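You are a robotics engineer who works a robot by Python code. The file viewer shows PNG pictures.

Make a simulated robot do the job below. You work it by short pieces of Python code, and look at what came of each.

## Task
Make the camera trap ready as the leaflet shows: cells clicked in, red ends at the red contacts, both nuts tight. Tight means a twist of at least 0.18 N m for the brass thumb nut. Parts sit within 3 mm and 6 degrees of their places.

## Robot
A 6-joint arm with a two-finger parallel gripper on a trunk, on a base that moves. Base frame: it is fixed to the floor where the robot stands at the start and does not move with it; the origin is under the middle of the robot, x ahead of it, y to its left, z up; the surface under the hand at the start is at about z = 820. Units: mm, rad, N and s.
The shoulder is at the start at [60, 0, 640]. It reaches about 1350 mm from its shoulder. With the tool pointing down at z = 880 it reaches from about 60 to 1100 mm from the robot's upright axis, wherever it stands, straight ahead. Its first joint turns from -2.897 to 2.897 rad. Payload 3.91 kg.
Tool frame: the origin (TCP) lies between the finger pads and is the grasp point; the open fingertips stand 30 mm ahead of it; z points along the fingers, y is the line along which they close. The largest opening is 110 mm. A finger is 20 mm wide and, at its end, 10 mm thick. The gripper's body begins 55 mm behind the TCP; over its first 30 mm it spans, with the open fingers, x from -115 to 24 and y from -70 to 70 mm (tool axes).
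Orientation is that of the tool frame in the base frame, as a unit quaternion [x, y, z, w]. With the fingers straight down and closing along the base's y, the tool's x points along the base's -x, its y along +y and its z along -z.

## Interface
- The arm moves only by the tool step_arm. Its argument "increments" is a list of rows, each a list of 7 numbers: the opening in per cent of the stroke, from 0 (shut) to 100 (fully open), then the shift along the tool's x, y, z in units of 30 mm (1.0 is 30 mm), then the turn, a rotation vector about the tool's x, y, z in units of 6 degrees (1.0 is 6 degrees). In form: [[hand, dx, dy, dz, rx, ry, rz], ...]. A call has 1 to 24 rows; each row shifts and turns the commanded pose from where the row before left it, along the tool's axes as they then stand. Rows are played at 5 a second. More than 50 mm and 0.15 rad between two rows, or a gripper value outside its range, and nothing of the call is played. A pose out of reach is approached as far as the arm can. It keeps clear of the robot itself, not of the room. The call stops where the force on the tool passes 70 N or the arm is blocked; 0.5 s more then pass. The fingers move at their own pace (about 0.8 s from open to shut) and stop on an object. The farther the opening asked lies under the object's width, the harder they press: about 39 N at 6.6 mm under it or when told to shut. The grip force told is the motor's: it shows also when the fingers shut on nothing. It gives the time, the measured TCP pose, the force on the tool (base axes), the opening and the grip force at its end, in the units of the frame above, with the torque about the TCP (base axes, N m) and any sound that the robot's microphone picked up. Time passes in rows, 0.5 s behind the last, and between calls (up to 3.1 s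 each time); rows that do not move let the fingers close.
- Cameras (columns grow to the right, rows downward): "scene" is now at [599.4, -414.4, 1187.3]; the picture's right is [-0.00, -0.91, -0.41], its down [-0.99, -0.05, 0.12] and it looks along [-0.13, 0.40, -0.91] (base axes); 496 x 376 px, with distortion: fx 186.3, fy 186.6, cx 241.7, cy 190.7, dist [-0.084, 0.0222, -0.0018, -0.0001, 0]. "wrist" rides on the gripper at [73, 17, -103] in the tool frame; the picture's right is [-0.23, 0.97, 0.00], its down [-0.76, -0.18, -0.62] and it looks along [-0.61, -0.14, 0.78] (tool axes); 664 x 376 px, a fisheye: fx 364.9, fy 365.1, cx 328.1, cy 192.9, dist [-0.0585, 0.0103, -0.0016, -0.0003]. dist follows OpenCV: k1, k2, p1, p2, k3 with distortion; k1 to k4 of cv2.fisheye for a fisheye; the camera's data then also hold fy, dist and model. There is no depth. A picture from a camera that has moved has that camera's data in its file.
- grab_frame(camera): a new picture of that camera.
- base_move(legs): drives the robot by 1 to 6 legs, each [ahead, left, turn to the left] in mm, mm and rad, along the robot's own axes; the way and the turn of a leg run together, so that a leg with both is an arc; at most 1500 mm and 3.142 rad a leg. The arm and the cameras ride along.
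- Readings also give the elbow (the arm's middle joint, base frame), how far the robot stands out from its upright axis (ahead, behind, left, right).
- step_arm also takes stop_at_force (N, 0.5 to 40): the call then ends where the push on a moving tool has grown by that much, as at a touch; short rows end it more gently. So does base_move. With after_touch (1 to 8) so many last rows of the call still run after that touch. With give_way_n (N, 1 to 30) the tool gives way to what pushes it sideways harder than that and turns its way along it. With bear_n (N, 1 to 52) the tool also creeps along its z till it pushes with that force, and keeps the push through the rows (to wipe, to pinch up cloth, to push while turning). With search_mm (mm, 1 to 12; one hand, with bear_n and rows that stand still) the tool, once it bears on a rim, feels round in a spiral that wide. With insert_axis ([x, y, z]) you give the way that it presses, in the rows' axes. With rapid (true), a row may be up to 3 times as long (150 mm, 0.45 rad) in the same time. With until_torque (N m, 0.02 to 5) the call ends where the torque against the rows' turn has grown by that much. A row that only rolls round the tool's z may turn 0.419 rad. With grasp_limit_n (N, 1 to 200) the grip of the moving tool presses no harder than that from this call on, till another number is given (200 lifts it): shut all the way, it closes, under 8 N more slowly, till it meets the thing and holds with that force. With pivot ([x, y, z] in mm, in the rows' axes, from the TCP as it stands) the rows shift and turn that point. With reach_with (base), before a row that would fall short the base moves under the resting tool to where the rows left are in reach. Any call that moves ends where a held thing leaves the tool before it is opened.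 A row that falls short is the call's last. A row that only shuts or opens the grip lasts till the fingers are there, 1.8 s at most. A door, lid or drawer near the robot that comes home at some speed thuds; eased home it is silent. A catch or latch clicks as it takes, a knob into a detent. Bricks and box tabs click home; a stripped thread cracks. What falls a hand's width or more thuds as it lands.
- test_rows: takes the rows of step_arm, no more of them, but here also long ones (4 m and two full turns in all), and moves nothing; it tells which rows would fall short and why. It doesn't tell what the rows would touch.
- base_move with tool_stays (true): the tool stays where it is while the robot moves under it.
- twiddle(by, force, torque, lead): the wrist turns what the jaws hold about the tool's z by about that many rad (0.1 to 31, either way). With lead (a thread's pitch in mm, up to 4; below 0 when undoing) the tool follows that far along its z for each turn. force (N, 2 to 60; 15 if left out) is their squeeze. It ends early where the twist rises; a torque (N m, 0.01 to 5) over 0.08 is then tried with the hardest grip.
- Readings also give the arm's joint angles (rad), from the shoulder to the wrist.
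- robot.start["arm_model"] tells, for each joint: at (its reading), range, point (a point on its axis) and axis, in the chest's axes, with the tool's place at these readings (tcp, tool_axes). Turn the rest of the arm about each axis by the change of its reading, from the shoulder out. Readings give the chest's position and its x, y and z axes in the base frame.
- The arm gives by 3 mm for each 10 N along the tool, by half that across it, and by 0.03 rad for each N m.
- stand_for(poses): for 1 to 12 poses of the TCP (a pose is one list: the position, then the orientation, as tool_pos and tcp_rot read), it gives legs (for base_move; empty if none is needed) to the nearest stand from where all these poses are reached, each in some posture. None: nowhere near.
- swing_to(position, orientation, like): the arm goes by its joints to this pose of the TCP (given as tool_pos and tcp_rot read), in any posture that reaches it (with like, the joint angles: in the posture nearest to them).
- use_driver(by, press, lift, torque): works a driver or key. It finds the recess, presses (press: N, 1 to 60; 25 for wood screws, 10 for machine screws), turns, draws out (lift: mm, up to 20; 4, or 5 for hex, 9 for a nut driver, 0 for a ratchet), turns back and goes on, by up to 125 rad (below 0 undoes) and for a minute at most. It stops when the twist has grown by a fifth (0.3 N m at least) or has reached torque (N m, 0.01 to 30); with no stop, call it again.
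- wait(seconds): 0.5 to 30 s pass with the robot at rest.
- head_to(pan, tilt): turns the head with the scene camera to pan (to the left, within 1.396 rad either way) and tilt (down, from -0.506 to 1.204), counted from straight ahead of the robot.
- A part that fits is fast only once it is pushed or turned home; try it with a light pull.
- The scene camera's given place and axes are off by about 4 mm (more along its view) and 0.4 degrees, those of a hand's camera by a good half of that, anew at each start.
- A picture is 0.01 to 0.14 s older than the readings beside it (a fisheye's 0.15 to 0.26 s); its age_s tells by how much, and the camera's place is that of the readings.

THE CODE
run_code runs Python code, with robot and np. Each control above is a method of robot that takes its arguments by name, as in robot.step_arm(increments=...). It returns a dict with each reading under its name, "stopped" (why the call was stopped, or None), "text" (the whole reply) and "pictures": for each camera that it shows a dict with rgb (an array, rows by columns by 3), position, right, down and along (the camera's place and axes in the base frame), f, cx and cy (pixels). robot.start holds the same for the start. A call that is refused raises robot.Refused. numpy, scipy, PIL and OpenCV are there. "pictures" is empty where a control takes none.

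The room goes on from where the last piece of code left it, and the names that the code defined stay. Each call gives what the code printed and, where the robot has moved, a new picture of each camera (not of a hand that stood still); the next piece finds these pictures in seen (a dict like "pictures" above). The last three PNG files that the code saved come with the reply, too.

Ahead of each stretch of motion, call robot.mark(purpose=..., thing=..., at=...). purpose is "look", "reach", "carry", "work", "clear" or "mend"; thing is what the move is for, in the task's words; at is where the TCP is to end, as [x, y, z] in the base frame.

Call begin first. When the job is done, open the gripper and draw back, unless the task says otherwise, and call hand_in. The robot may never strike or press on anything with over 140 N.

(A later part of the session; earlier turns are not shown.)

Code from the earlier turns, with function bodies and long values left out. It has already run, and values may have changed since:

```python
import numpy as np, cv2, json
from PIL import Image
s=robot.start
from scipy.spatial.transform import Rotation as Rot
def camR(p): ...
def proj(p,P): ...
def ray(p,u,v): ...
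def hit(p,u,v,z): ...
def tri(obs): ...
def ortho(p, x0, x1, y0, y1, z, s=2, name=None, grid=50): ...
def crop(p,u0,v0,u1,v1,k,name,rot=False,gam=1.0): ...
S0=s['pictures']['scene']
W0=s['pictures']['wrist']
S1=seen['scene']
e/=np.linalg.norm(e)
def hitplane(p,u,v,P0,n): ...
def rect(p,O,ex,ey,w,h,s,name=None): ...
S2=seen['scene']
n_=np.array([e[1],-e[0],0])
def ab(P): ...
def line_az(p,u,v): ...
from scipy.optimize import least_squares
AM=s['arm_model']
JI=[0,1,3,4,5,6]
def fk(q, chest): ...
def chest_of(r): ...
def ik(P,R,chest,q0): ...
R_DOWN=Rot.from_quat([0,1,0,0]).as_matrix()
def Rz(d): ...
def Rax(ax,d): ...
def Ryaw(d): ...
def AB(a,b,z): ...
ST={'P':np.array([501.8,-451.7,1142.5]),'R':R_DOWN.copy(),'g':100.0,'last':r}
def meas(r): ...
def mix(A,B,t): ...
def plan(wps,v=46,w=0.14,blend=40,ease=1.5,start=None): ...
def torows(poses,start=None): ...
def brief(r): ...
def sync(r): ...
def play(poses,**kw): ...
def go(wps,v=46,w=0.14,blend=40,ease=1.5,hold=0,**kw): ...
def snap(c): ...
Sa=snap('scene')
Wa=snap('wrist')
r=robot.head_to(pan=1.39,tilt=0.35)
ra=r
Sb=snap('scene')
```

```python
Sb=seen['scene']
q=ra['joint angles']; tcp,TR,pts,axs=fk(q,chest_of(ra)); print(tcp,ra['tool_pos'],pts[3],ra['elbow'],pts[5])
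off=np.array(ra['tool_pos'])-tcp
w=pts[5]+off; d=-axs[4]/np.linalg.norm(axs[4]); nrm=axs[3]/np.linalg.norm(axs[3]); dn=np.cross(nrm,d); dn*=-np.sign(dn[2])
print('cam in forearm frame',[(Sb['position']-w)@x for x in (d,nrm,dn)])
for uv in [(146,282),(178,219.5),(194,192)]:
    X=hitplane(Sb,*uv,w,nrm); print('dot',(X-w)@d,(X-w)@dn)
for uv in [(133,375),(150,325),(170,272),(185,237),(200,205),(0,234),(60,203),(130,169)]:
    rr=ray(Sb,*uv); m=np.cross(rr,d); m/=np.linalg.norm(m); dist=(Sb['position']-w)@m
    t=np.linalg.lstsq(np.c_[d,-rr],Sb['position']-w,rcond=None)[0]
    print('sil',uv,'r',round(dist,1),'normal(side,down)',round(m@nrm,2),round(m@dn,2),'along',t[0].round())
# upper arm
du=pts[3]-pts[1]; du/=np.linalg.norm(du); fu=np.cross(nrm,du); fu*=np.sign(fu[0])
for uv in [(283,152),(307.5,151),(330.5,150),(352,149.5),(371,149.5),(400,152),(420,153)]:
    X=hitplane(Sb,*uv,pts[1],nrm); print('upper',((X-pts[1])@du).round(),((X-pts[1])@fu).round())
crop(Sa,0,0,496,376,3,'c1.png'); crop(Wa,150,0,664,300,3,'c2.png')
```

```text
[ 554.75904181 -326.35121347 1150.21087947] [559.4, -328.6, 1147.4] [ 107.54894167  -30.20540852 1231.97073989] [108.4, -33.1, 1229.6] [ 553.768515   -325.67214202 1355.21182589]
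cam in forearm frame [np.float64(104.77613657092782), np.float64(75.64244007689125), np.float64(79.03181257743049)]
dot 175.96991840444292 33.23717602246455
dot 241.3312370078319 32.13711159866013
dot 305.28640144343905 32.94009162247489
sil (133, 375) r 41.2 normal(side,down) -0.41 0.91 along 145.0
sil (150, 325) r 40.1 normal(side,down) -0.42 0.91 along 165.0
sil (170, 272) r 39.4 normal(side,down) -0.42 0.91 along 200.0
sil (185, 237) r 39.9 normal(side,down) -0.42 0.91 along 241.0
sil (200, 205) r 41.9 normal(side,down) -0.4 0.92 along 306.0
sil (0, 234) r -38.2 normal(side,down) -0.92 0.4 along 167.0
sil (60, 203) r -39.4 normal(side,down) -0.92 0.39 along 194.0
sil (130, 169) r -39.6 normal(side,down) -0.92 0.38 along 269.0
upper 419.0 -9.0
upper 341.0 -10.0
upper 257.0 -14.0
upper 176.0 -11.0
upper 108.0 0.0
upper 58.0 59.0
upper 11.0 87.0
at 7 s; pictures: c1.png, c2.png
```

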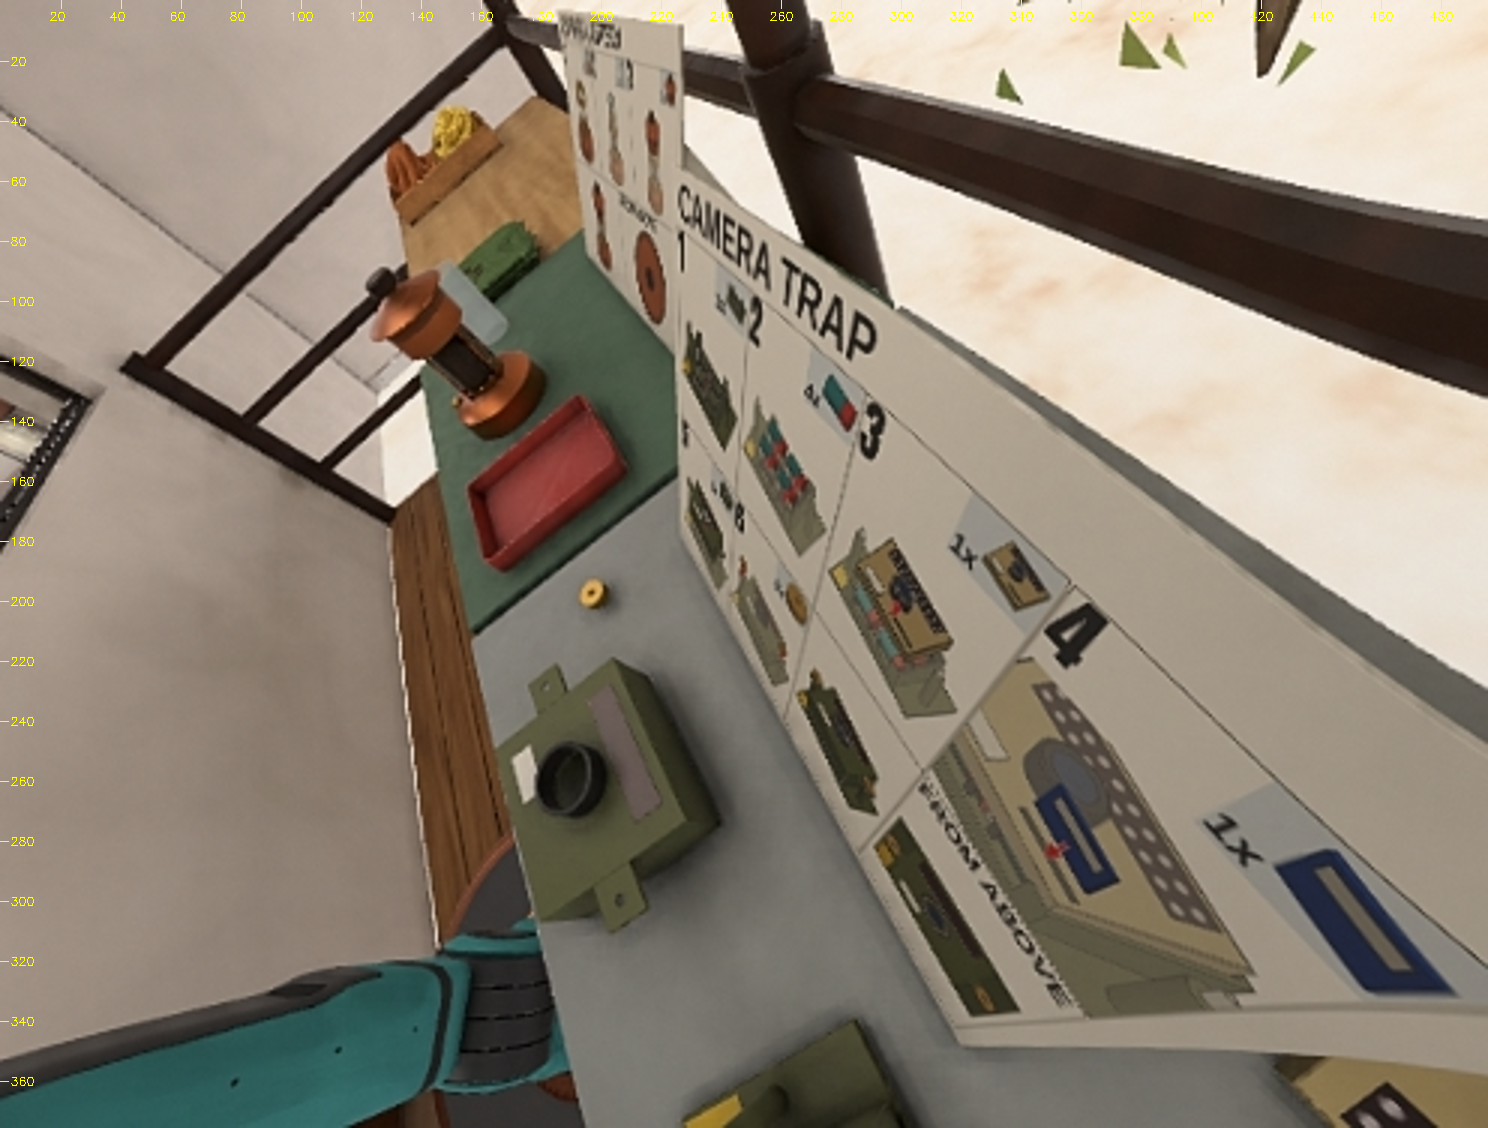

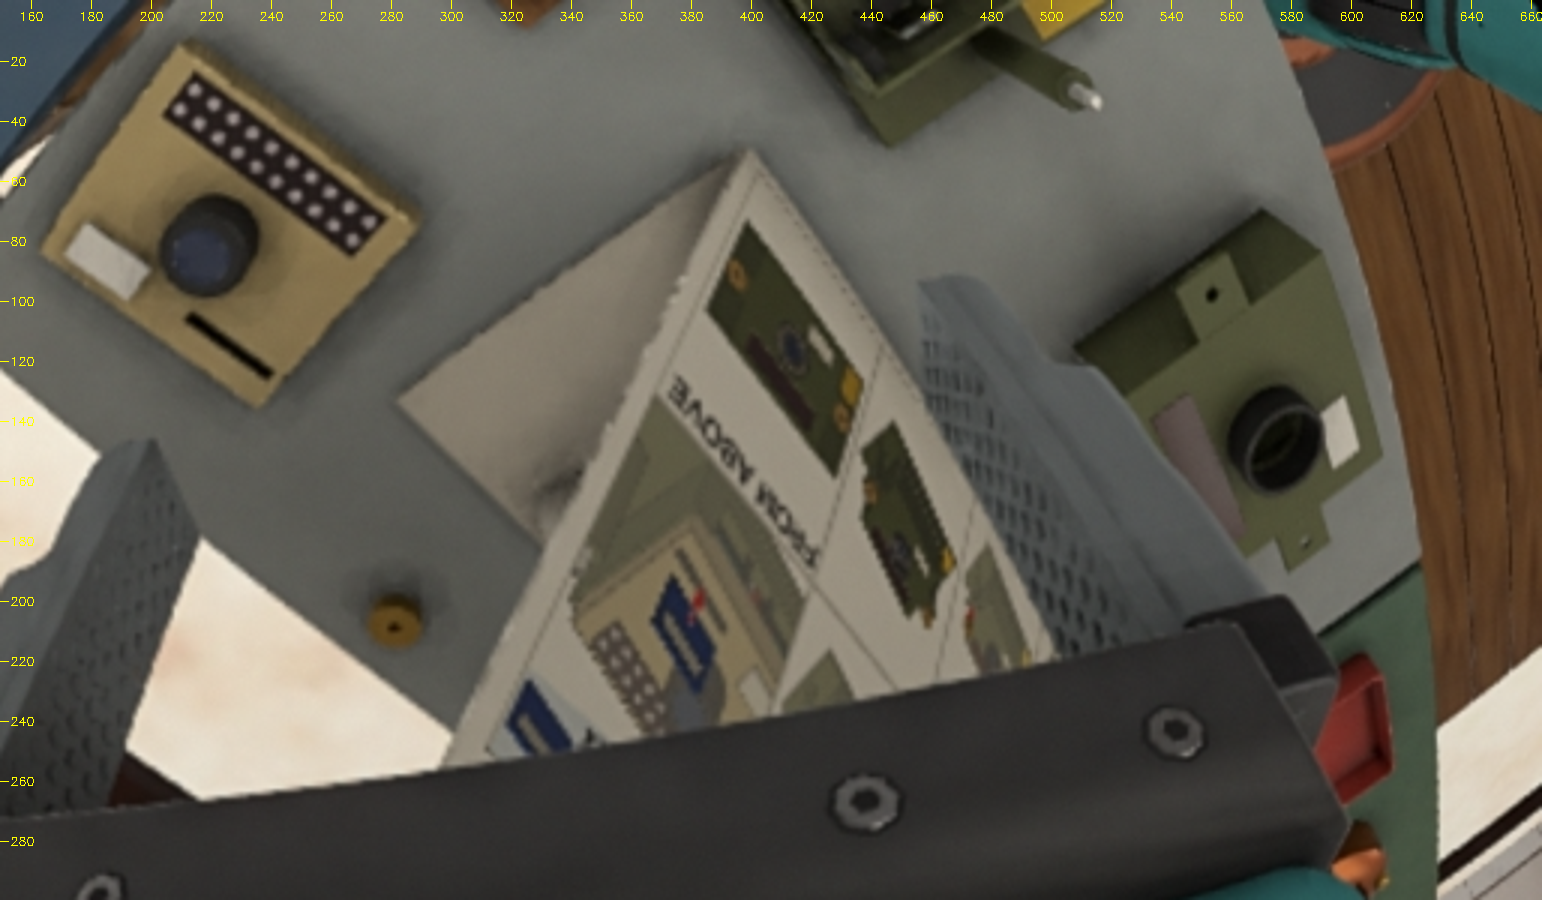

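```python
def tiles(items,name,k=12,h=16,gam=0.7,cols=4,marks=None):
    # items: (pic,u,v,label)
    T=[]
    for it in items:
        p,u,v,l=it[:4]
        u0=int(round(u))-h; v0=int(round(v))-h
        pad=np.pad(p['rgb'],((60,60),(60,60),(0,0)))
        u0=int(np.clip(u0,-60,p['rgb'].shape[1]+59-2*h)); v0=int(np.clip(v0,-60,p['rgb'].shape[0]+59-2*h))
        a=pad[v0+60:v0+60+2*h,u0+60:u0+60+2*h]; a=(255*(a/255.)**gam).astype(np.uint8)
        a=np.array(Image.fromarray(a).resize((2*h*k,2*h*k),Image.BICUBIC))
        st=5 if k>=9 else 10
        for x in range((u0//st+1)*st,u0+2*h,st):
            c=int((x-u0+.5)*k); cv2.line(a,(c,0),(c,8),(255,255,0),1); cv2.putText(a,str(x),(c-12,20),0,0.4,(255,255,0),1)
        for y in range((v0//st+1)*st,v0+2*h,st):
            c=int((y-v0+.5)*k); cv2.line(a,(0,c),(8,c),(255,255,0),1); cv2.putText(a,str(y),(10,c+4),0,0.4,(255,255,0),1)
        cv2.drawMarker(a,(int((u-u0+.5)*k),int((v-v0+.5)*k)),(255,0,255),cv2.MARKER_CROSS,12,1)
        cv2.putText(a,l,(50,2*h*k-8),0,0.5,(0,255,255),1); a[-2:]=0; a[:,-2:]=0; T.append(a)
    while len(T)%cols: T.append(np.zeros_like(T[0]))
    Image.fromarray(np.vstack([np.hstack(T[i:i+cols]) for i in range(0,len(T),cols)])).save(name)
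V={'S0':S0,'S1':S1,'S2':S2,'Sa':Sa,'Sb':Sb,'W0':W0,'Wa':Wa}
def show_pts(pts,views,name,**kw):
    it=[]
    for l,X in pts.items():
        for vn in views:
            p=V[vn]; u,v=proj(p,np.array(X,float))
            if 0<=u<p['rgb'].shape[1] and 0<=v<p['rgb'].shape[0]: it.append((p,u,v,f'{l} {vn} {u:.1f},{v:.1f}'))
    tiles(it,name,**kw)
show_pts({'TR':[685,-251,1080],'TL':[736,170,1081],'BR':[531.5,-234,821]},['S0','S1','S2','Sa','W0','Wa'],'c1.png')
for nm,p,u,v in [('S2',S2,100,249.5),('S2',S2,140,253),('S0',S0,60,77),('Sa',Sa,496,247),('Sa',Sa,400,179),('Sa',Sa,300,104),('W0',W0,630,249),('W0',W0,600,257)]:
    o,d=line_az(p,u,v); print(nm,o,np.degrees(np.arctan2(d[1],d[0])).round(1), 'z at a=710', round(o[1]+(710-o[0])*d[1]/d[0],1))
```

```text
S2 [ 697.9 1211.3] -85.8 z at a=710 1047.1
S2 [ 697.9 1211.3] -85.3 z at a=710 1064.2
S0 [ 644.4 1187.3] -58.1 z at a=710 1082.0
Sa [ 633.5 1215.3] -61.0 z at a=710 1077.1
Sa [ 633.5 1215.3] -61.3 z at a=710 1075.3
Sa [ 633.5 1215.3] -61.2 z at a=710 1076.4
W0 [ 476.6 1245.5] -35.0 z at a=710 1082.3
W0 [ 476.6 1245.5] -35.0 z at a=710 1082.2
at 7 s; pictures: c1.png
```

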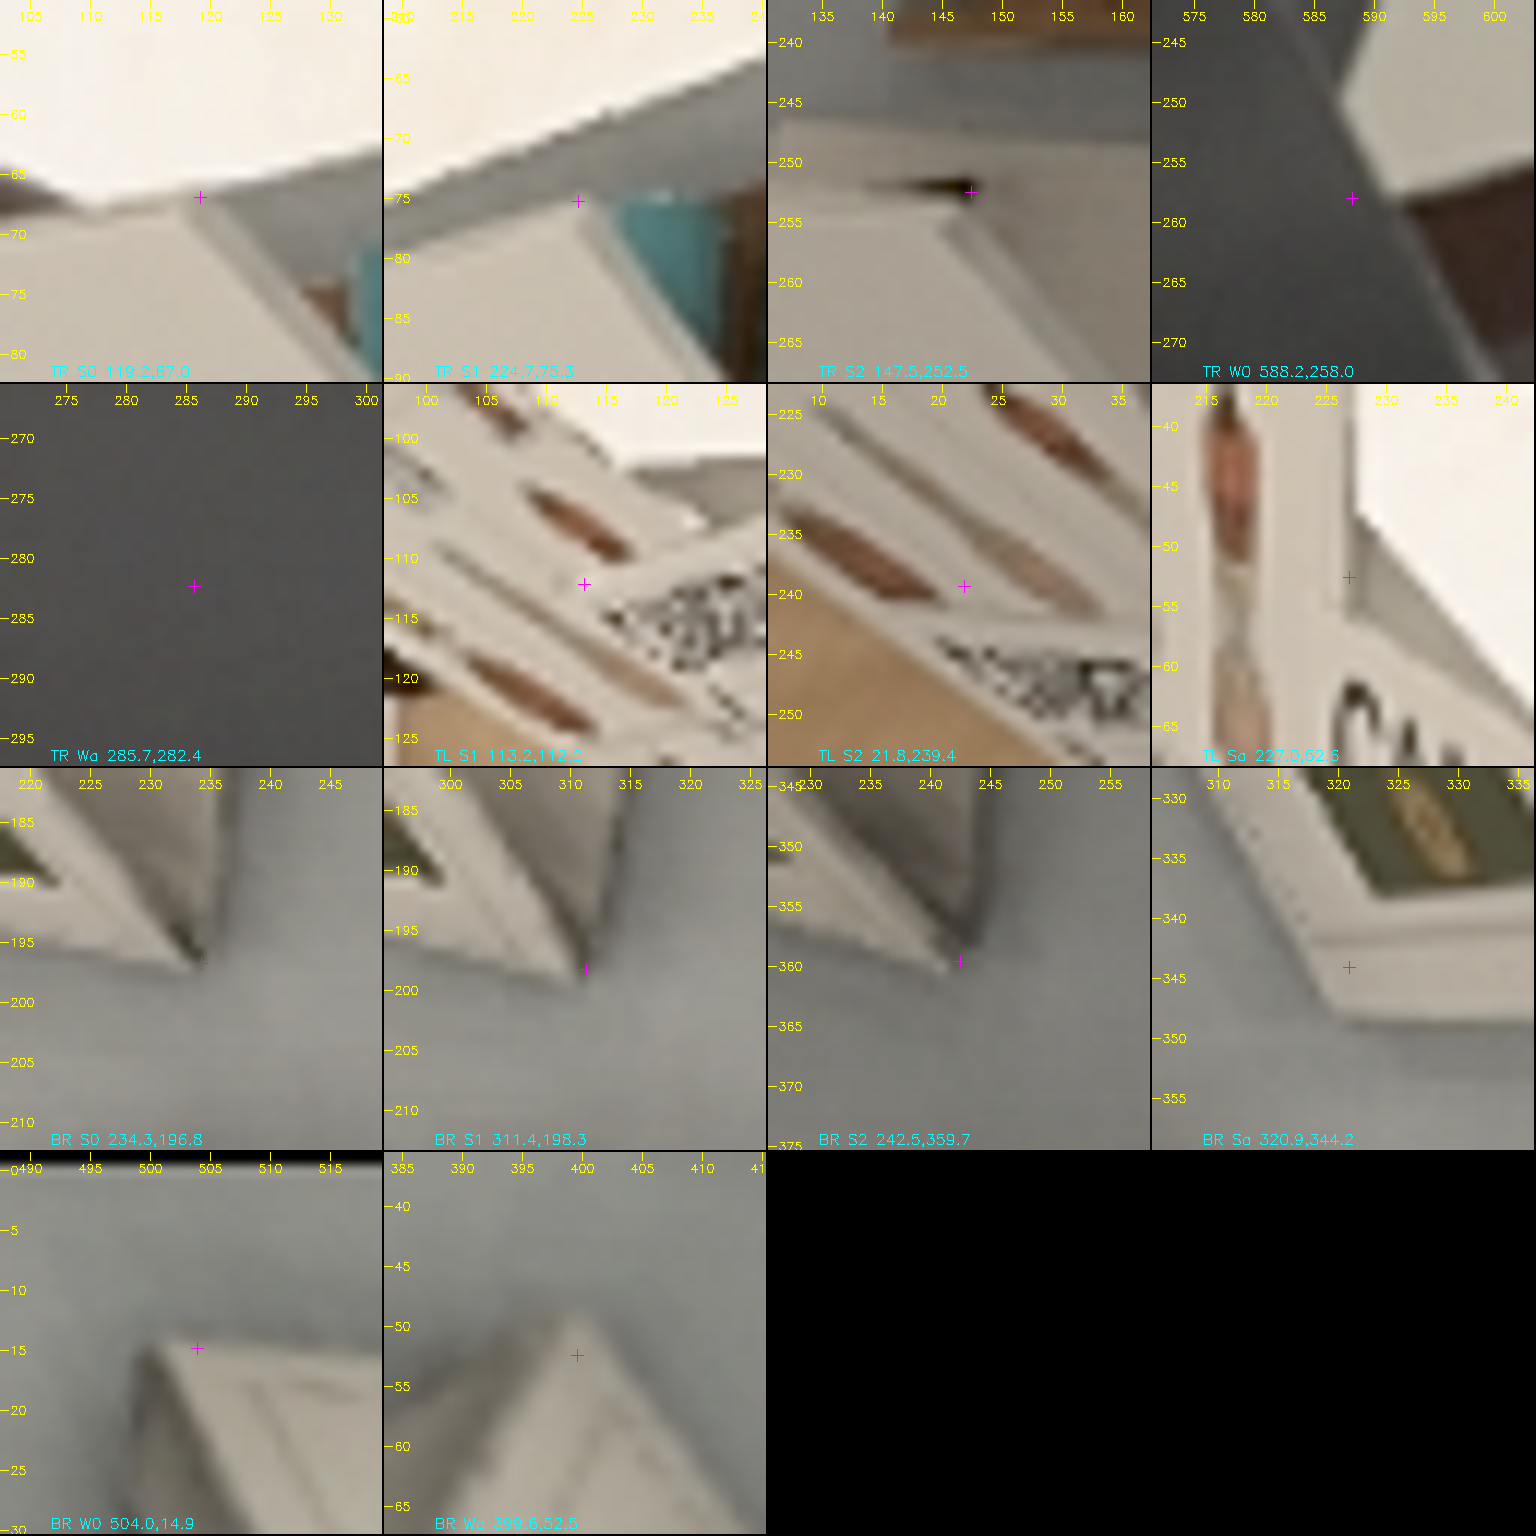

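```python
V['Wa']=Wa=seen['wrist']; 
def blob(p,u,v,sign,sig=1.2,rad=3):
    g=p['rgb'].astype(np.float32).mean(2)
    d=sign*(cv2.GaussianBlur(g,(0,0),sig)-cv2.GaussianBlur(g,(0,0),sig*1.8))
    u0,v0=int(round(u)),int(round(v)); 
    a=d[max(v0-rad,1):v0+rad+1,max(u0-rad,1):u0+rad+1]; j,i=np.unravel_index(a.argmax(),a.shape); j+=max(v0-rad,1); i+=max(u0-rad,1)
    if j>=d.shape[0]-1 or i>=d.shape[1]-1: return float(i),float(j)
    dx=.5*(d[j,i-1]-d[j,i+1])/(d[j,i-1]-2*d[j,i]+d[j,i+1]); dy=.5*(d[j-1,i]-d[j+1,i])/(d[j-1,i]-2*d[j,i]+d[j+1,i])
    return float(i+np.clip(dx,-1,1)),float(j+np.clip(dy,-1,1))
raw={
'nutA':(-1,1.0,{'S0':(207.3,63.5),'S1':(287,63),'S2':(219,216.5),'Wa':(281,208.5)}),
'nutB':(-1,1.0,{'S0':(112.5,204),'S1':(192.5,199.5),'S2':(92,359.5),'Sa':(197,197)}),
'earR':(-1,1.2,{'S0':(164,245),'S1':(237.5,240.5),'Sa':(206,299.5),'Wa':(553.5,97.5)}),
'earL':(-1,1.0,{'Sa':(181.5,228.5),'Wa':(584.5,181),'S0':(118.5,230)}),
'studL':(1,1.0,{'S0':(196.3,261.5),'S1':(270.5,260),'Wa':(514.5,33.5)}),
'ledNL':(1,1.0,{'S0':(274,135),'S2':(282,285.5),'W0':(448.5,123),'Wa':(272.5,73.5)}),
'ledFL':(1,1.0,{'S0':(274,128.5),'S2':(281.5,279.5),'W0':(448,117),'Wa':(266.5,79.5)}),
}
raw['ledNL'][2]['W0']=(448,117); raw['ledFL'][2]['W0']=(449,123.5)
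raw['ledNR']=(1,1.0,{'S0':(326,131.5),'S2':(334.5,282.5),'W0':(380.5,129),'Wa':(214,29.5)})
raw['ledFR']=(1,1.0,{'S0':(326,124.5),'S2':(333.5,276),'W0':(381.5,136),'Wa':(209,36)})
OBS={}
it=[]
for l,(sg,si,d) in raw.items():
    OBS[l]={}
    for vn,(u,v) in d.items():
        u,v=blob(V[vn],u,v,sg,si,2); OBS[l][vn]=(u,v); it.append((V[vn],u,v,f'{l} {vn} {u:.1f},{v:.1f}'))
tiles(it,'c1.png',k=9,h=12,cols=8)
for l in OBS: print(l,tri([(V[vn],*uv) for vn,uv in OBS[l].items()]))
```

```text
nutA (array([ 815.96932834, -179.8221363 ,  837.19022286]), [[0.4, 0.3], [0.7, -0.1], [1.1, 0.8], [0.8, 3.7]])
nutB (array([480.47928796, 179.76127843, 851.83756192]), [[-0.5, 0.6], [0.7, 0.1], [-0.7, 0.3], [0.8, -0.5]])
earR (array([408.27126968, -73.11640934, 878.87767747]), [[0.6, 0.8], [0.8, 0.5], [1.5, -0.2], [1.8, 3.7]])
earL (array([417.22602915, 106.85672792, 879.71303607]), [[2.2, 0.5], [2.5, 2.9], [0.7, 0.5]])
studL (array([ 422.82077507, -208.45274091,  928.93252788]), [[0.8, 0.7], [0.9, 0.2], [1.0, 3.4]])
ledNL (array([ 657.53060571, -326.52363253,  835.50558932]), [[1.1, 0.1], [1.7, 0.5], [1.9, -0.4], [0.5, 2.3]])
ledFL (array([ 667.99062923, -326.25061429,  835.09321085]), [[1.1, 0.1], [1.6, 0.5], [2.0, -0.3], [0.6, 2.0]])
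ledNR (array([ 659.80473543, -417.40362471,  832.86299785]), [[1.2, -0.1], [1.7, 0.5], [1.7, -0.9], [0.6, 2.0]])
ledFR (array([ 670.06072078, -417.216183  ,  832.96673543]), [[1.2, -0.1], [1.7, 0.4], [1.8, -0.9], [0.5, 1.8]])
at 7 s; pictures: c1.png
```

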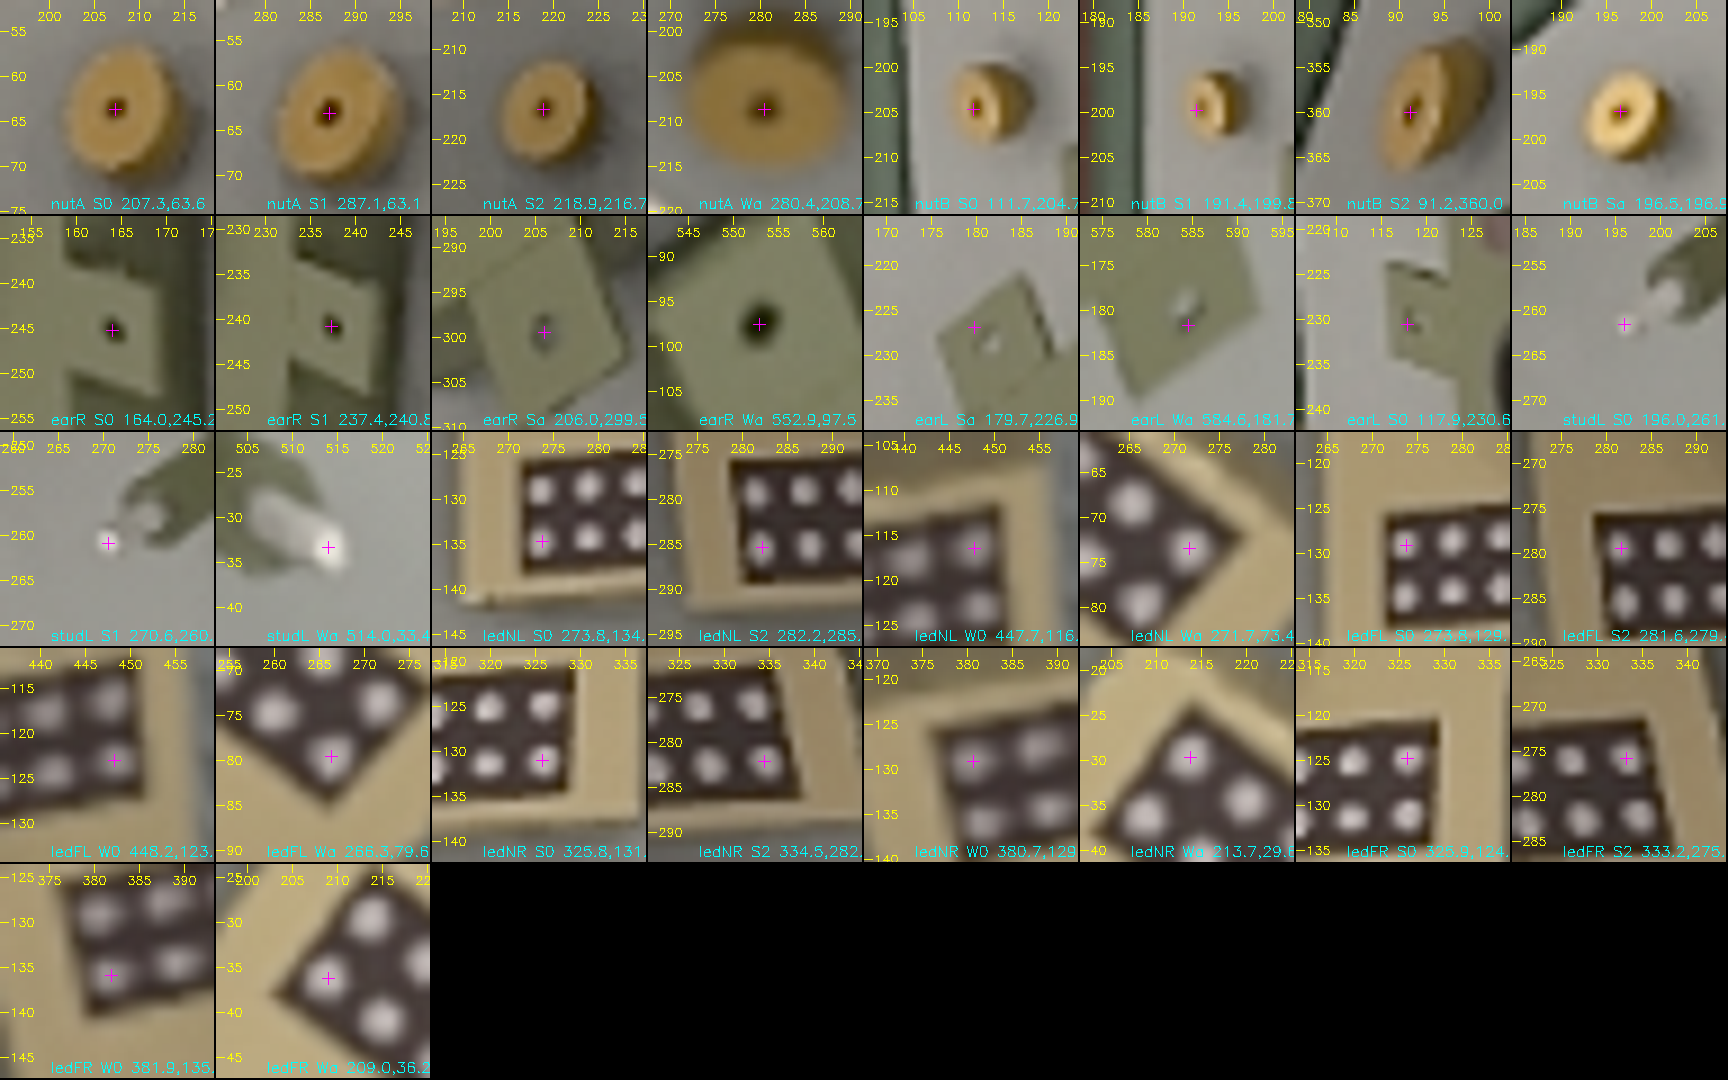

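```python
del OBS['earL']
OBS['earL']={'Sa':(181.8,228.5),'Wa':(584.5,180.2),'S0':(118.7,230.2)}
OBS['leafBR']={'S0':(233.8,198),'S1':(310.3,199.8),'S2':(241.5,361),'Sa':(319.8,348.3),'W0':(501,14),'Wa':(399.3,49)}
OBS['leafTR']={'S0':(117.2,67.8),'S1':(224.2,77),'S2':(144.7,255.3)}
OBS['leafTL']={'S1':(111.5,114.2),'S2':(15.5,241.8),'Sa':(226.3,55.8)}
CAL={'radial':np.zeros(6),'fisheye':np.zeros(6)}
def corr(p,c=None,extra=None):
    if p.get('cal'): p=p['raw']
    c=CAL[p['model']] if c is None else c
    if extra is not None: c=c+extra
    R=camR(p); R2=Rot.from_rotvec(c[3:]).as_matrix().T@R
    q=dict(p); q['position']=np.asarray(p['position'])+R.T@c[:3]; q['right'],q['down'],q['along']=R2; q['cal']=True; q['raw']=p
    return q
SIG={}
def BA(verbose=True):
    names=[l for l in OBS if len(OBS[l])>=2]; vs=sorted({v for l in names for v in OBS[l]})
    X0=np.array([tri([(corr(V[vn]),*uv) for vn,uv in OBS[l].items()])[0] for l in names])
    pri=np.r_[3,3,5,[np.radians(.4)]*3,2,2,3,[np.radians(.25)]*3]
    pv=np.r_[.25,.25,.25,[np.radians(.04)]*3]
    def f(x,det=False):
        c={'radial':x[:6],'fisheye':x[6:12]}; ex=x[12:12+6*len(vs)].reshape(-1,6); X=x[12+6*len(vs):].reshape(-1,3)
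        res=[x[:12]/pri,(ex/pv).ravel()]; D={}
        for j,vn in enumerate(vs):
            p=corr(V[vn],c[V[vn]['model']],ex[j]); idx=[i for i,l in enumerate(names) if vn in OBS[l]]
            er=proj(p,X[idx])-np.array([OBS[names[i]][vn] for i in idx])
            res.append((er/np.array([SIG.get(names[i],.3) for i in idx])[:,None]).ravel())
            for i,e_ in zip(idx,er): D.setdefault(names[i],{})[vn]=e_.round(1).tolist()
        return D if det else np.concatenate(res)
    x0=np.r_[CAL['radial'],CAL['fisheye'],np.zeros(6*len(vs)),X0.ravel()]
    o=least_squares(f,x0,loss='soft_l1',f_scale=2,x_scale='jac')
    CAL['radial']=o.x[:6].copy(); CAL['fisheye']=o.x[6:12].copy()
    sd=np.sqrt(np.diag(np.linalg.inv(o.jac.T@o.jac)))
    X=o.x[12+6*len(vs):].reshape(-1,3); D=f(o.x,True); SD=sd[12+6*len(vs):].reshape(-1,3)
    for k,i in (('radial',0),('fisheye',6)): print(k,CAL[k][:3].round(1),np.degrees(CAL[k][3:]).round(2),'+-',sd[i:i+3].round(1),np.degrees(sd[i+3:i+6]).round(2))
    for l,x,s_ in zip(names,X,SD):
        PT[l]=x
        if verbose is True or (verbose and any(l.startswith(t) for t in verbose)): print(l,x.round(1),'ab',ab(x),'+-',s_.round(1),'maxres',max(np.abs(v).max() for v in D[l].values()))
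    return D
PT={}
SIG.update(leafBR=.7,leafTR=.7,leafTL=1,earL=.6,nutB=.6,studL=.5)
D=BA()
for nm,p,u,v in [('S2',S2,100,249.5),('S2',S2,140,253),('S0',S0,60,77),('Sa',Sa,496,247),('Sa',Sa,400,179),('Sa',Sa,300,104),('W0',W0,630,249),('W0',W0,600,257)]:
    o,d=line_az(corr(p),u,v); print(nm,o,np.degrees(np.arctan2(d[1],d[0])).round(1), 'z at a=710', round(o[1]+(710-o[0])*d[1]/d[0],1))
```

```text
radial [ 1.   1.4 -1.6] [-0.02  0.6  -0.13] +- [1.4 1.2 1.2] [0.18 0.18 0.09]
fisheye [-0.5  1.  -3.3] [-0.12 -0.04 -0.1 ] +- [1.3 1.3 1.2] [0.16 0.16 0.12]
nutA [ 814.9 -184.   837.1] ab [831.  -85.7 837.1] +- [3.9 2.4 5.5] maxres 0.2
nutB [476.6 187.1 837.8] ab [450.9 242.5 837.8] +- [2.2 9.5 8. ] maxres 0.7
earR [406.5 -74.9 874.3] ab [412.5 -26.  874.3] +- [0.9 2.6 4.6] maxres 0.1
studL [ 420.2 -209.8  925.1] ab [ 442.2 -158.3  925.1] +- [1.3 2.2 4.7] maxres 0.2
ledNL [ 656.  -330.2  840.2] ab [ 690.6 -249.8  840.2] +- [1.9 0.8 4.3] maxres 0.1
ledFL [ 666.4 -329.9  839.8] ab [ 700.9 -248.3  839.8] +- [2.  0.8 4.4] maxres 0.2
ledNR [ 657.9 -420.3  839.7] ab [ 703.2 -339.1  839.7] +- [1.9 1.  4.1] maxres 0.1
ledFR [ 668.  -420.2  840. ] ab [ 713.2 -337.7  840. ] +- [2.  1.  4.2] maxres 0.2
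earL [416.9 102.9 874. ] ab [401.7 151.7 874. ] +- [1.8 6.1 6.1] maxres 0.2
leafBR [ 529.  -240.6  827. ] ab [ 553.9 -176.   827. ] +- [1.1 1.1 4.5] maxres 0.8
leafTR [ 678.9 -259.1 1085. ] ab [ 704.9 -176.5 1085. ] +- [2.1 3.  3.1] maxres 0.2
leafTL [ 724.3  139.6 1087. ] ab [ 702.5  224.7 1087. ] +- [ 4.  11.5  4.1] maxres 1.2
S2 [ 696.1 1211.5] -85.6 z at a=710 1030.7
S2 [ 696.1 1211.5] -85.2 z at a=710 1046.4
S0 [ 643.5 1188.5] -59.0 z at a=710 1077.9
Sa [ 633.7 1215.5] -60.5 z at a=710 1080.5
Sa [ 633.7 1215.5] -60.9 z at a=710 1078.6
Sa [ 633.7 1215.5] -60.7 z at a=710 1079.5
W0 [ 475.2 1248.7] -35.0 z at a=710 1084.5
W0 [ 475.2 1248.7] -35.0 z at a=710 1084.5
at 7 s; pictures: none, as the robot has not moved
```

```python
print(ra['stands out'], ra['tool_pos'])
C={k:corr(v) for k,v in V.items()}
def edgepts(p,u,v0,v1):
    g=p['rgb'][v0:v1,u-1:u+2].astype(float).mean((1,2)); d=np.abs(np.diff(g)); j=d.argmax()
    lo=max(j-1,0); wj=d[lo:j+2]; return v0+.5+(np.arange(lo,lo+len(wj))*wj).sum()/wj.sum()
L=[]
for vn,u,v0,v1 in [('S2',300,108,124),('S2',300,136,152),('S2',450,65,80),('S2',450,105,120),('Sa',400,48,62),('Sa',400,86,102),('Sa',330,30,44),('Sa',330,60,74),('W0',630,262,278),('Wa',60,120,150),('Wa',60,172,205),('S0',80,12,30)]:
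    v=edgepts(V[vn],u,v0,v1); o,d=line_az(C[vn],u,v); d/=np.linalg.norm(d); L.append((o,d)); print(vn,u,round(v,1),np.degrees(np.arctan2(d[1],d[0])).round(1))
f=lambda x:[abs(d[0]*(x[1]-o[1])-d[1]*(x[0]-o[0]))-x[2] for o,d in L]
o_=least_squares(f,[985,905,30],loss='soft_l1'); print('rail',o_.x,np.round(f(o_.x),1))
for vn,u,v in [('Sb',425,84),('Sb',460,222),('Sb',405,0),('Sa',160,220),('Sa',193,370),('S0',318,327),('Wa',610,110),('Wa',573,2)]:
    print('edge',vn,ab(hit(C[vn],u,v,824)),ab(hit(C[vn],u,v,814)))
for vn,u,v in [('S2',182.7,226),('S2',168.7,226.7),('S2',156.5,227.2),('S2',145.3,228),('S0',167,78),('S0',151.2,80)]:
    print('cell',vn,ab(hit(C[vn],u,v,847)))
print(tri([(C['S2'],182.7,226),(C['S0'],167,78)]))
for sb_ in (-70,60):
  for cb in (20,72,124,176):
    out=[]
    for phi in (10,15,20):
        ch=(AB(220,sb_,639.5),np.eye(3))
        R=Rax(e,phi)@Ryaw(-6.8); tip=AB(806,cb,842); P=tip-30*R[:,2]
        q,c=ik(P,R,ch,[0,0.4,0,1.5,0,1.2,0])
        _,_,pts,axs=fk(q,ch); w=pts[5]; d=-axs[4]
        top=AB(705,0,1085); nn=np.cross(d,e); nn/=np.linalg.norm(nn)
        out.append((round(abs((w-top)@nn),1),round(q[1],2),round(q[6],2)))
    print(sb_,cb,out)
```

```text
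[623.0, 305.0, 305.0, 406.0] [559.4, -328.6, 1147.4]
S2 300 116.9 -42.7
S2 300 147.2 -50.9
S2 450 77.1 -42.1
S2 450 115.1 -50.0
Sa 400 53.6 -38.3
Sa 400 96.1 -45.9
Sa 330 36.3 -38.8
Sa 330 68.1 -46.6
W0 630 270.7 -30.7
Wa 60 145.7 -40.0
Wa 60 196.4 -34.2
S0 80 23.0 -44.6
rail [965.16700429 922.49862876  30.3815913 ] [ -0.2  -3.6   3.7 -10.   -5.9   3.5  -9.4   8.9   0.3 -12.2   5.6   6.3]
edge Sb [297.5  63.2 824. ] [291.8  68.2 814. ]
edge Sb [ 308.6 -208.6  824. ] [ 303.1 -209.9  814. ]
edge Sb [292.6 259.4 824. ] [286.8 268.8 814. ]
edge Sa [298.9 268.6 824. ] [290.3 278.4 814. ]
edge Sa [ 304.2 -120.5  824. ] [ 295.8 -120.7  814. ]
edge S0 [ 317.  -399.2  824. ] [ 308.1 -400.8  814. ]
edge Wa [292.2 101.3 824. ] [286.3 111.1 814. ]
edge Wa [ 298.  -102.4  824. ] [292.3 -97.4 814. ]
cell S2 [806.2  19.5 847. ]
cell S2 [804.7  71.8 847. ]
cell S2 [803.5 122.  847. ]
cell S2 [801.1 172.  847. ]
cell S0 [805.   16.9 847. ]
cell S0 [804.5  69.  847. ]
(array([805.37291303, -71.43864778, 840.50611411]), [[0.3, -0.0], [-0.4, 0.0]])
-70 20 [(np.float64(40.1), np.float64(0.11), np.float64(0.13)), (np.float64(43.3), np.float64(0.14), np.float64(0.13)), (np.float64(45.0), np.float64(0.17), np.float64(0.12))]
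-70 72 [(np.float64(40.3), np.float64(0.12), np.float64(0.21)), (np.float64(43.4), np.float64(0.15), np.float64(0.2)), (np.float64(45.0), np.float64(0.19), np.float64(0.19))]
-70 124 [(np.float64(40.6), np.float64(0.14), np.float64(0.28)), (np.float64(43.5), np.float64(0.18), np.float64(0.27)), (np.float64(45.0), np.float64(0.21), np.float64(0.26))]
-70 176 [(np.float64(40.7), np.float64(0.17), np.float64(0.35)), (np.float64(43.5), np.float64(0.2), np.float64(0.34)), (np.float64(44.8), np.float64(0.23), np.float64(0.33))]
60 20 [(np.float64(40.0), np.float64(0.1), np.float64(-0.06)), (np.float64(43.2), np.float64(0.13), np.float64(-0.06)), (np.float64(45.0), np.float64(0.17), np.float64(-0.06))]
60 72 [(np.float64(40.0), np.float64(0.1), np.float64(0.01)), (np.float64(43.1), np.float64(0.13), np.float64(0.01)), (np.float64(45.0), np.float64(0.17), np.float64(0.01))]
60 124 [(np.float64(40.0), np.float64(0.1), np.float64(0.09)), (np.float64(43.2), np.float64(0.14), np.float64(0.09)), (np.float64(45.0), np.float64(0.17), np.float64(0.09))]
60 176 [(np.float64(40.2), np.float64(0.11), np.float64(0.17)), (np.float64(43.3), np.float64(0.15), np.float64(0.16)), (np.float64(45.0), np.float64(0.18), np.float64(0.16))]
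at 7 s; pictures: none, as the robot has not moved
```

```python
LR=[]
def sky_edge(p,u,v0,v1,dirn):
    g=p['rgb'][v0:v1,u].astype(float).mean(1); d=dirn*np.diff(g); j=d.argmax()
    lo=max(j-1,0); wj=np.maximum(d[lo:j+2],0); return v0+.5+(np.arange(lo,lo+len(wj))*wj).sum()/wj.sum()
for vn,us,v0,v1 in [('S2',[150,220,300,380,450],60,195),('Sa',[330,360,400,440,490],28,140),('Wa',[20,40,60,80],100,235)]:
    for u in us:
        for dr in (-1,1):
            a0,a1=v0,v1
            if vn=='S2': c_=168-(u-150)*0.245; a0,a1=int(c_-28),int(c_+26)
            if vn=='Sa': c_=52+(u-330)*0.31; a0,a1=int(c_-22-(u-330)*.08),int(c_+22+(u-330)*.08)
            if vn=='Wa': c_=130+(u-20)*1.05; a0,a1=int(c_-36),int(c_+38)
            v=sky_edge(V[vn],u,a0,a1,dr); LR.append((vn,u,v))
LR+= [('W0',630,sky_edge(W0,630,262,278,1)),('W0',655,sky_edge(W0,655,252,270,1))]
def fr(x):
    dd=Rz(x[3])@np.array([0,1.,0]); P=np.array([x[0],0,x[1]]); out=[]
    for vn,u,v in LR:
        rr=ray(C[vn],u,v); m=np.cross(rr,dd); m/=np.linalg.norm(m); out.append(abs((P-C[vn]['position'])@m)-x[2])
    return np.array(out)
o_=least_squares(fr,[985,905,30,-5],loss='soft_l1'); print(o_.x); print([(l[0],l[1],round(l[2]),round(x,1)) for l,x in zip(LR,fr(o_.x))])
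# upper arm thickness from its silhouettes
for vn,rr_,uvs in [('Sb',ra,[(300,136.5),(300,169),(260,136),(260,172.5),(375,133.5),(375,170)]),('Sa',ra,[(60,338),(100,326),(135,319),(100,373),(135,365)]),('S1',s,[(200,331),(220,314),(220,361),(240,343),(180,347),(210,373)])]:
    _,_,pts,axs=fk(rr_['joint angles'],chest_of(rr_)); du=pts[2]-pts[1]; du/=np.linalg.norm(du); nrm=axs[1]/np.linalg.norm(axs[1]); fu=np.cross(nrm,du); fu*=np.sign(fu[0])
    for uv in uvs:
        rr=ray(C[vn],*uv); m=np.cross(rr,du); m/=np.linalg.norm(m); dist=(C[vn]['position']-pts[1])@m; m*=np.sign(dist)
        t=np.linalg.lstsq(np.c_[du,-rr],C[vn]['position']-pts[1],rcond=None)[0]
        print(vn,uv,'r',round(abs(dist),1),'n(side,fwd)',round(m@nrm,2),round(m@fu,2),'along',t[0].round())
```

```text
[934.69786512 949.38322553  26.10281017  -4.8981075 ]
[('S2', 150, 160, np.float64(1.2)), ('S2', 150, 181, np.float64(-0.4)), ('S2', 220, 139, np.float64(0.2)), ('S2', 220, 165, np.float64(-0.3)), ('S2', 300, 117, np.float64(-0.1)), ('S2', 300, 147, np.float64(-0.4)), ('S2', 380, 96, np.float64(-0.5)), ('S2', 380, 130, np.float64(-0.8)), ('S2', 450, 77, np.float64(-1.2)), ('S2', 450, 115, np.float64(-0.8)), ('Sa', 330, 36, np.float64(0.8)), ('Sa', 330, 68, np.float64(1.5)), ('Sa', 360, 44, np.float64(0.3)), ('Sa', 360, 80, np.float64(1.2)), ('Sa', 400, 54, np.float64(0.4)), ('Sa', 400, 96, np.float64(0.8)), ('Sa', 440, 63, np.float64(-0.0)), ('Sa', 440, 112, np.float64(1.0)), ('Sa', 490, 72, np.float64(0.1)), ('Sa', 490, 131, np.float64(0.9)), ('Wa', 20, 108, np.float64(-0.4)), ('Wa', 20, 159, np.float64(-0.9)), ('Wa', 40, 128, np.float64(-0.7)), ('Wa', 40, 178, np.float64(-0.7)), ('Wa', 60, 146, np.float64(-0.3)), ('Wa', 60, 196, np.float64(-0.5)), ('Wa', 80, 164, np.float64(-0.2)), ('Wa', 80, 213,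 np.float64(-0.4)), ('W0', 630, 271, np.float64(1.2)), ('W0', 655, 261, np.float64(0.5))]
Sb (300, 136.5) r 38.0 n(side,fwd) 1.0 -0.08 along 350.0
Sb (300, 169) r 54.9 n(side,fwd) -0.97 0.26 along 348.0
Sb (260, 136) r 39.3 n(side,fwd) 1.0 -0.07 along 470.0
Sb (260, 172.5) r 59.6 n(side,fwd) -0.96 0.27 along 472.0
Sb (375, 133.5) r 50.0 n(side,fwd) 1.0 -0.05 along 80.0
Sb (375, 170) r 68.7 n(side,fwd) -0.96 0.28 along 69.0
Sa (60, 338) r 38.9 n(side,fwd) 0.98 -0.19 along 305.0
Sa (100, 326) r 49.6 n(side,fwd) 0.98 -0.17 along 223.0
Sa (135, 319) r 55.5 n(side,fwd) 0.99 -0.16 along 118.0
Sa (100, 373) r 47.5 n(side,fwd) -0.94 0.34 along 205.0
Sa (135, 365) r 58.1 n(side,fwd) -0.94 0.35 along 111.0
S1 (200, 331) r 48.1 n(side,fwd) 0.99 -0.11 along 299.0
S1 (220, 314) r 53.1 n(side,fwd) 1.0 -0.1 along 211.0
S1 (220, 361) r 48.5 n(side,fwd) -0.97 0.26 along 291.0
S1 (240, 343) r 52.9 n(side,fwd) -0.96 0.27 along 206.0
S1 (180, 347) r 45.9 n(side,fwd) 0.99 -0.11 along 370.0
S1 (210, 373) r 51.7 n(side,fwd) -0.96 0.26 along 331.0
at 7 s; pictures: none, as the robot has not moved
```

```python
Rleaf=Rax(e,30)@Ryaw(83.3)
Ptop=AB(705,24,1086); Pabove=Ptop-60*Rleaf[:,2]
robot.mark(purpose="look",thing="cells behind the leaflet",at=Pabove.round().tolist())
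r=robot.head_to(pan=-0.6,tilt=0.2)
ST['P']=np.array([560,-330,1145.])
r=go([(AB(680,-120,1170),Rax(e,15)@Ryaw(75),60),(Pabove,Rleaf,36)],blend=80,hold=2)
print(r['stands out']); rc=r
V['Sc']=Sc=snap('scene'); V['Wc']=Wc=snap('wrist')
crop(Sc,0,0,496,376,3,'c1.png',gam=.8); crop(Wc,0,0,664,376,2,'c2.png',gam=.8)
```

```text
t 11.0 stop: None | pos [ 655.  -196.8 1164.5] ab [ 673.8 -117.5 1164.5] err [ -77.6 -133.2   26.5] [ -5.35 -14.87  -8.87] | F [0.0, -0.4, 0.1] T [0.0, 0.0, -0.02] | w 63.9 gf 0.1 | q [0.305, 0.166, 0.0, 1.213, -0.047, 2.005, -1.609]
   > out of reach, approached as far as the arm can: row 5 (row 5: joint 5 at its end (1 is at the shoulder); short by 18.0 mm and 0.052 rad)
   > joints allow a turn about the tool's z of: [3.84, -0.698]
[779.0, 305.0, 305.0, 305.0]
at 11 s; pictures: scene, wrist, c1.png, c2.png
```

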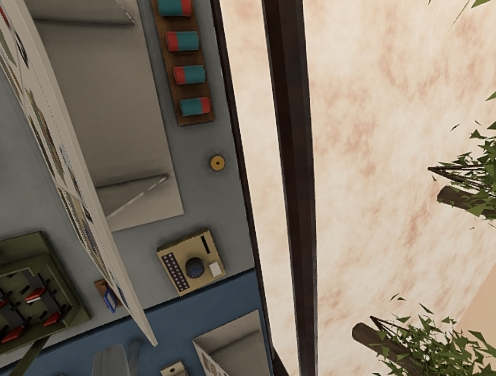

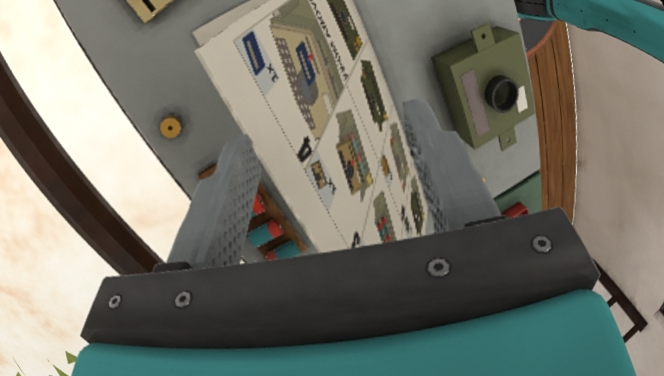

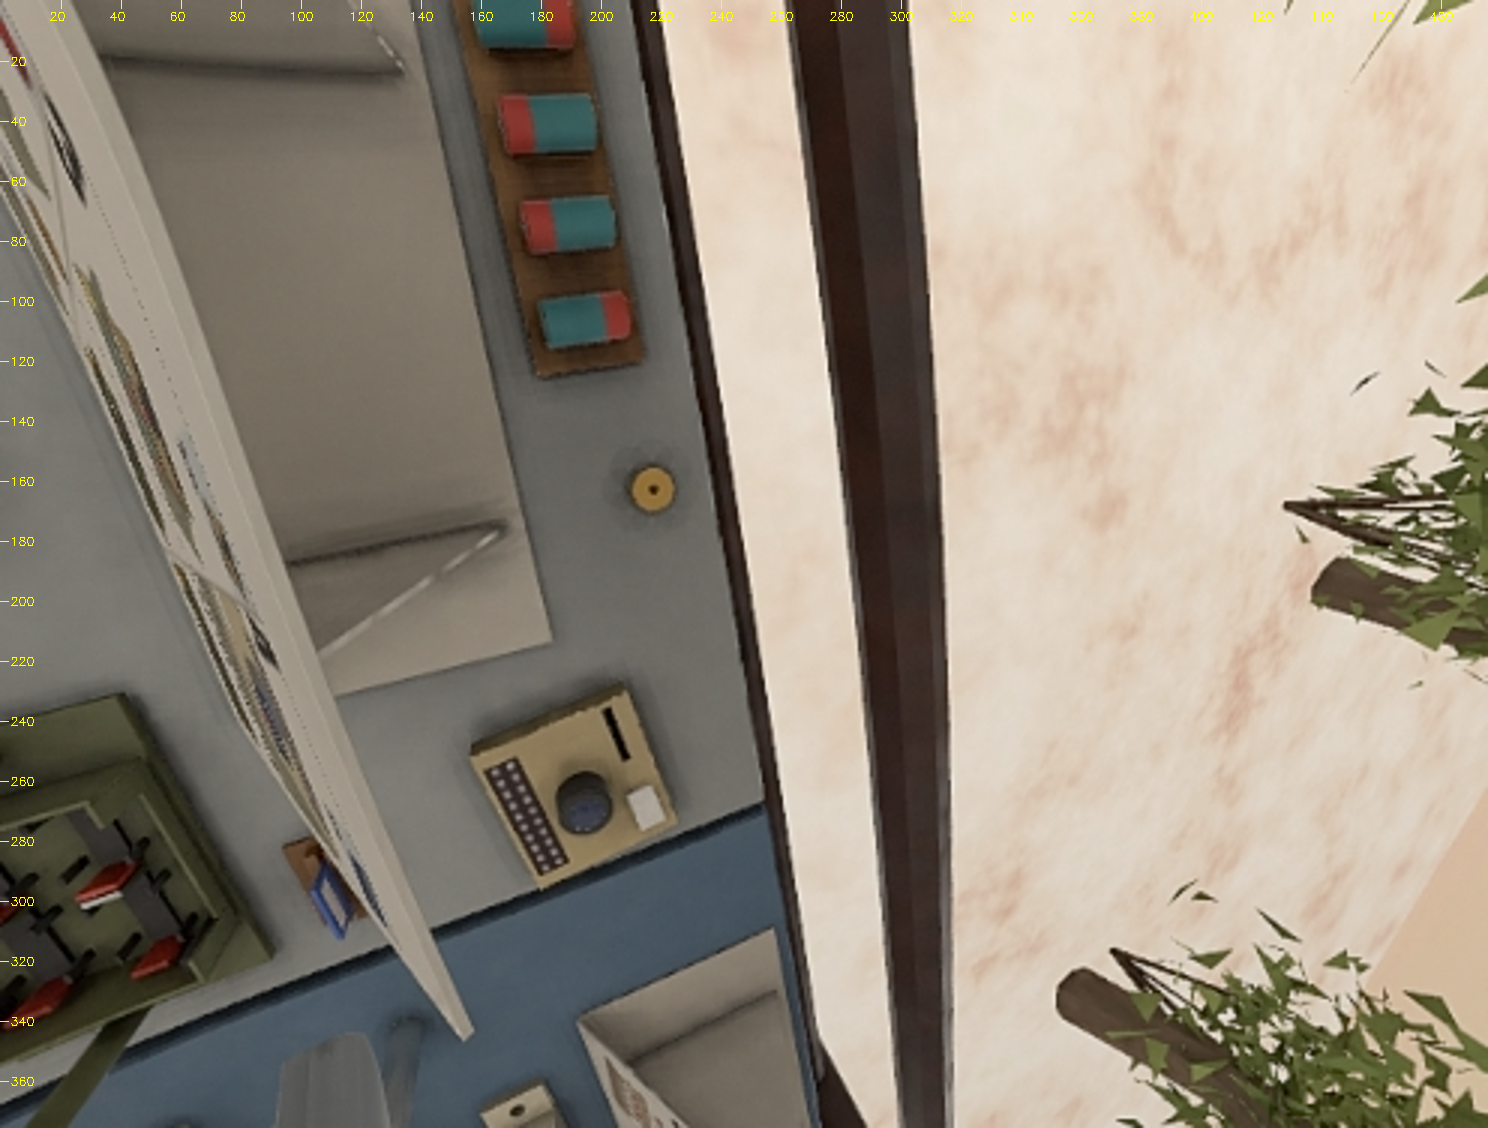

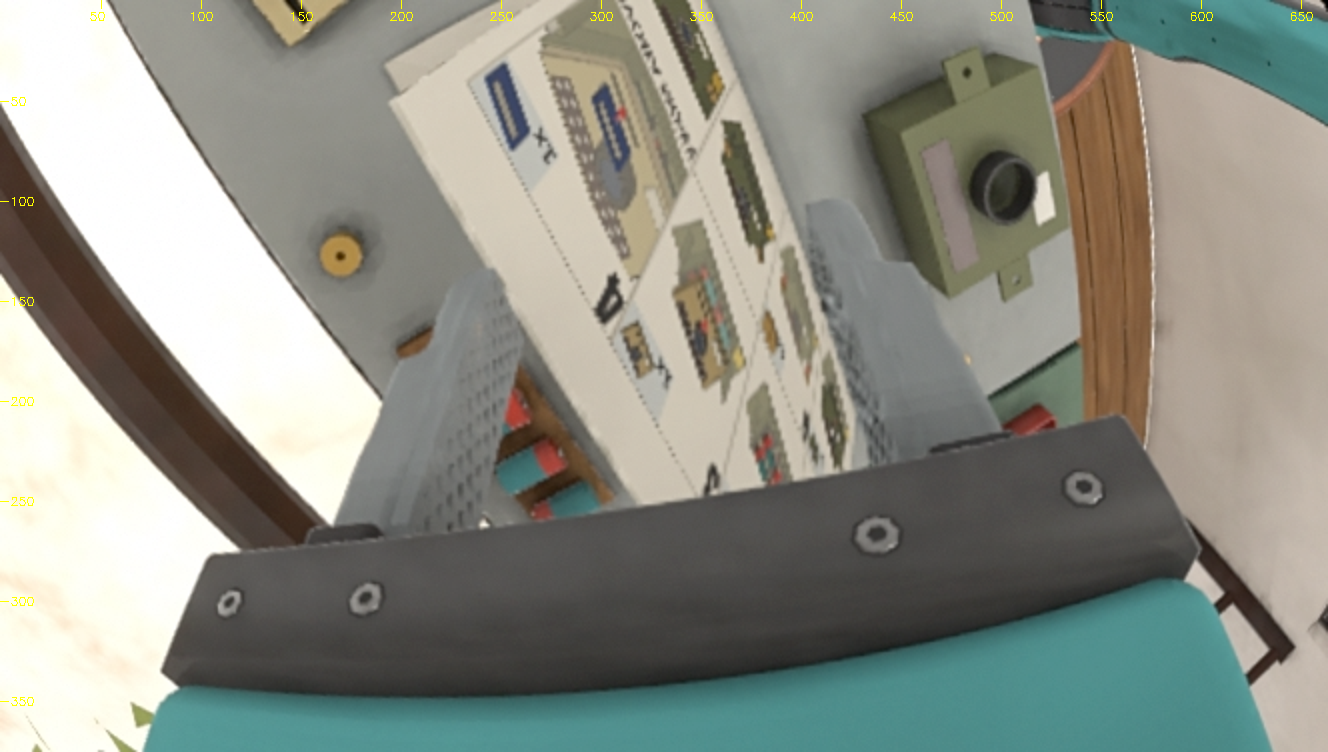

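```python
BL={'nutA':(-1,1.0),'nutB':(-1,1.0),'earR':(-1,1.2),'studL':(1,1.0),'ledNL':(1,1.0),'ledFL':(1,1.0),'ledNR':(1,1.0),'ledFR':(1,1.0)}
def autoadd(vn,names,name='c1.png',rad=2,show=True):
    p=corr(V[vn]); it=[]
    for l in names:
        u,v=proj(p,PT[l])
        if not(4<u<p['rgb'].shape[1]-4 and 4<v<p['rgb'].shape[0]-4): continue
        sg,si=BL[l]; u2,v2=blob(p,u,v,sg,si,rad); OBS[l][vn]=(u2,v2); it.append((p,u2,v2,f'{l} {vn} d {u2-u:.1f},{v2-v:.1f}'))
    return it
it=autoadd('Sc',['nutA','ledNL','ledFL','ledNR','ledFR'])+autoadd('Wc',['nutA','earR'],rad=3)
for l,vn in [('earL','Wc'),('leafTR','Wc'),('leafTR','Sc')]:
    u,v=proj(corr(V[vn]),PT[l]); it.append((V[vn],u,v,l+' '+vn))
tiles(it,'c1.png',k=12,h=12,cols=5)
crop(Sc,145,0,230,130,10,'c2.png',gam=.7)
crop(Wc,190,150,320,270,10,'c3.png',gam=.7)
```

```text
at 11 s; pictures: c1.png, c2.png, c3.png
```

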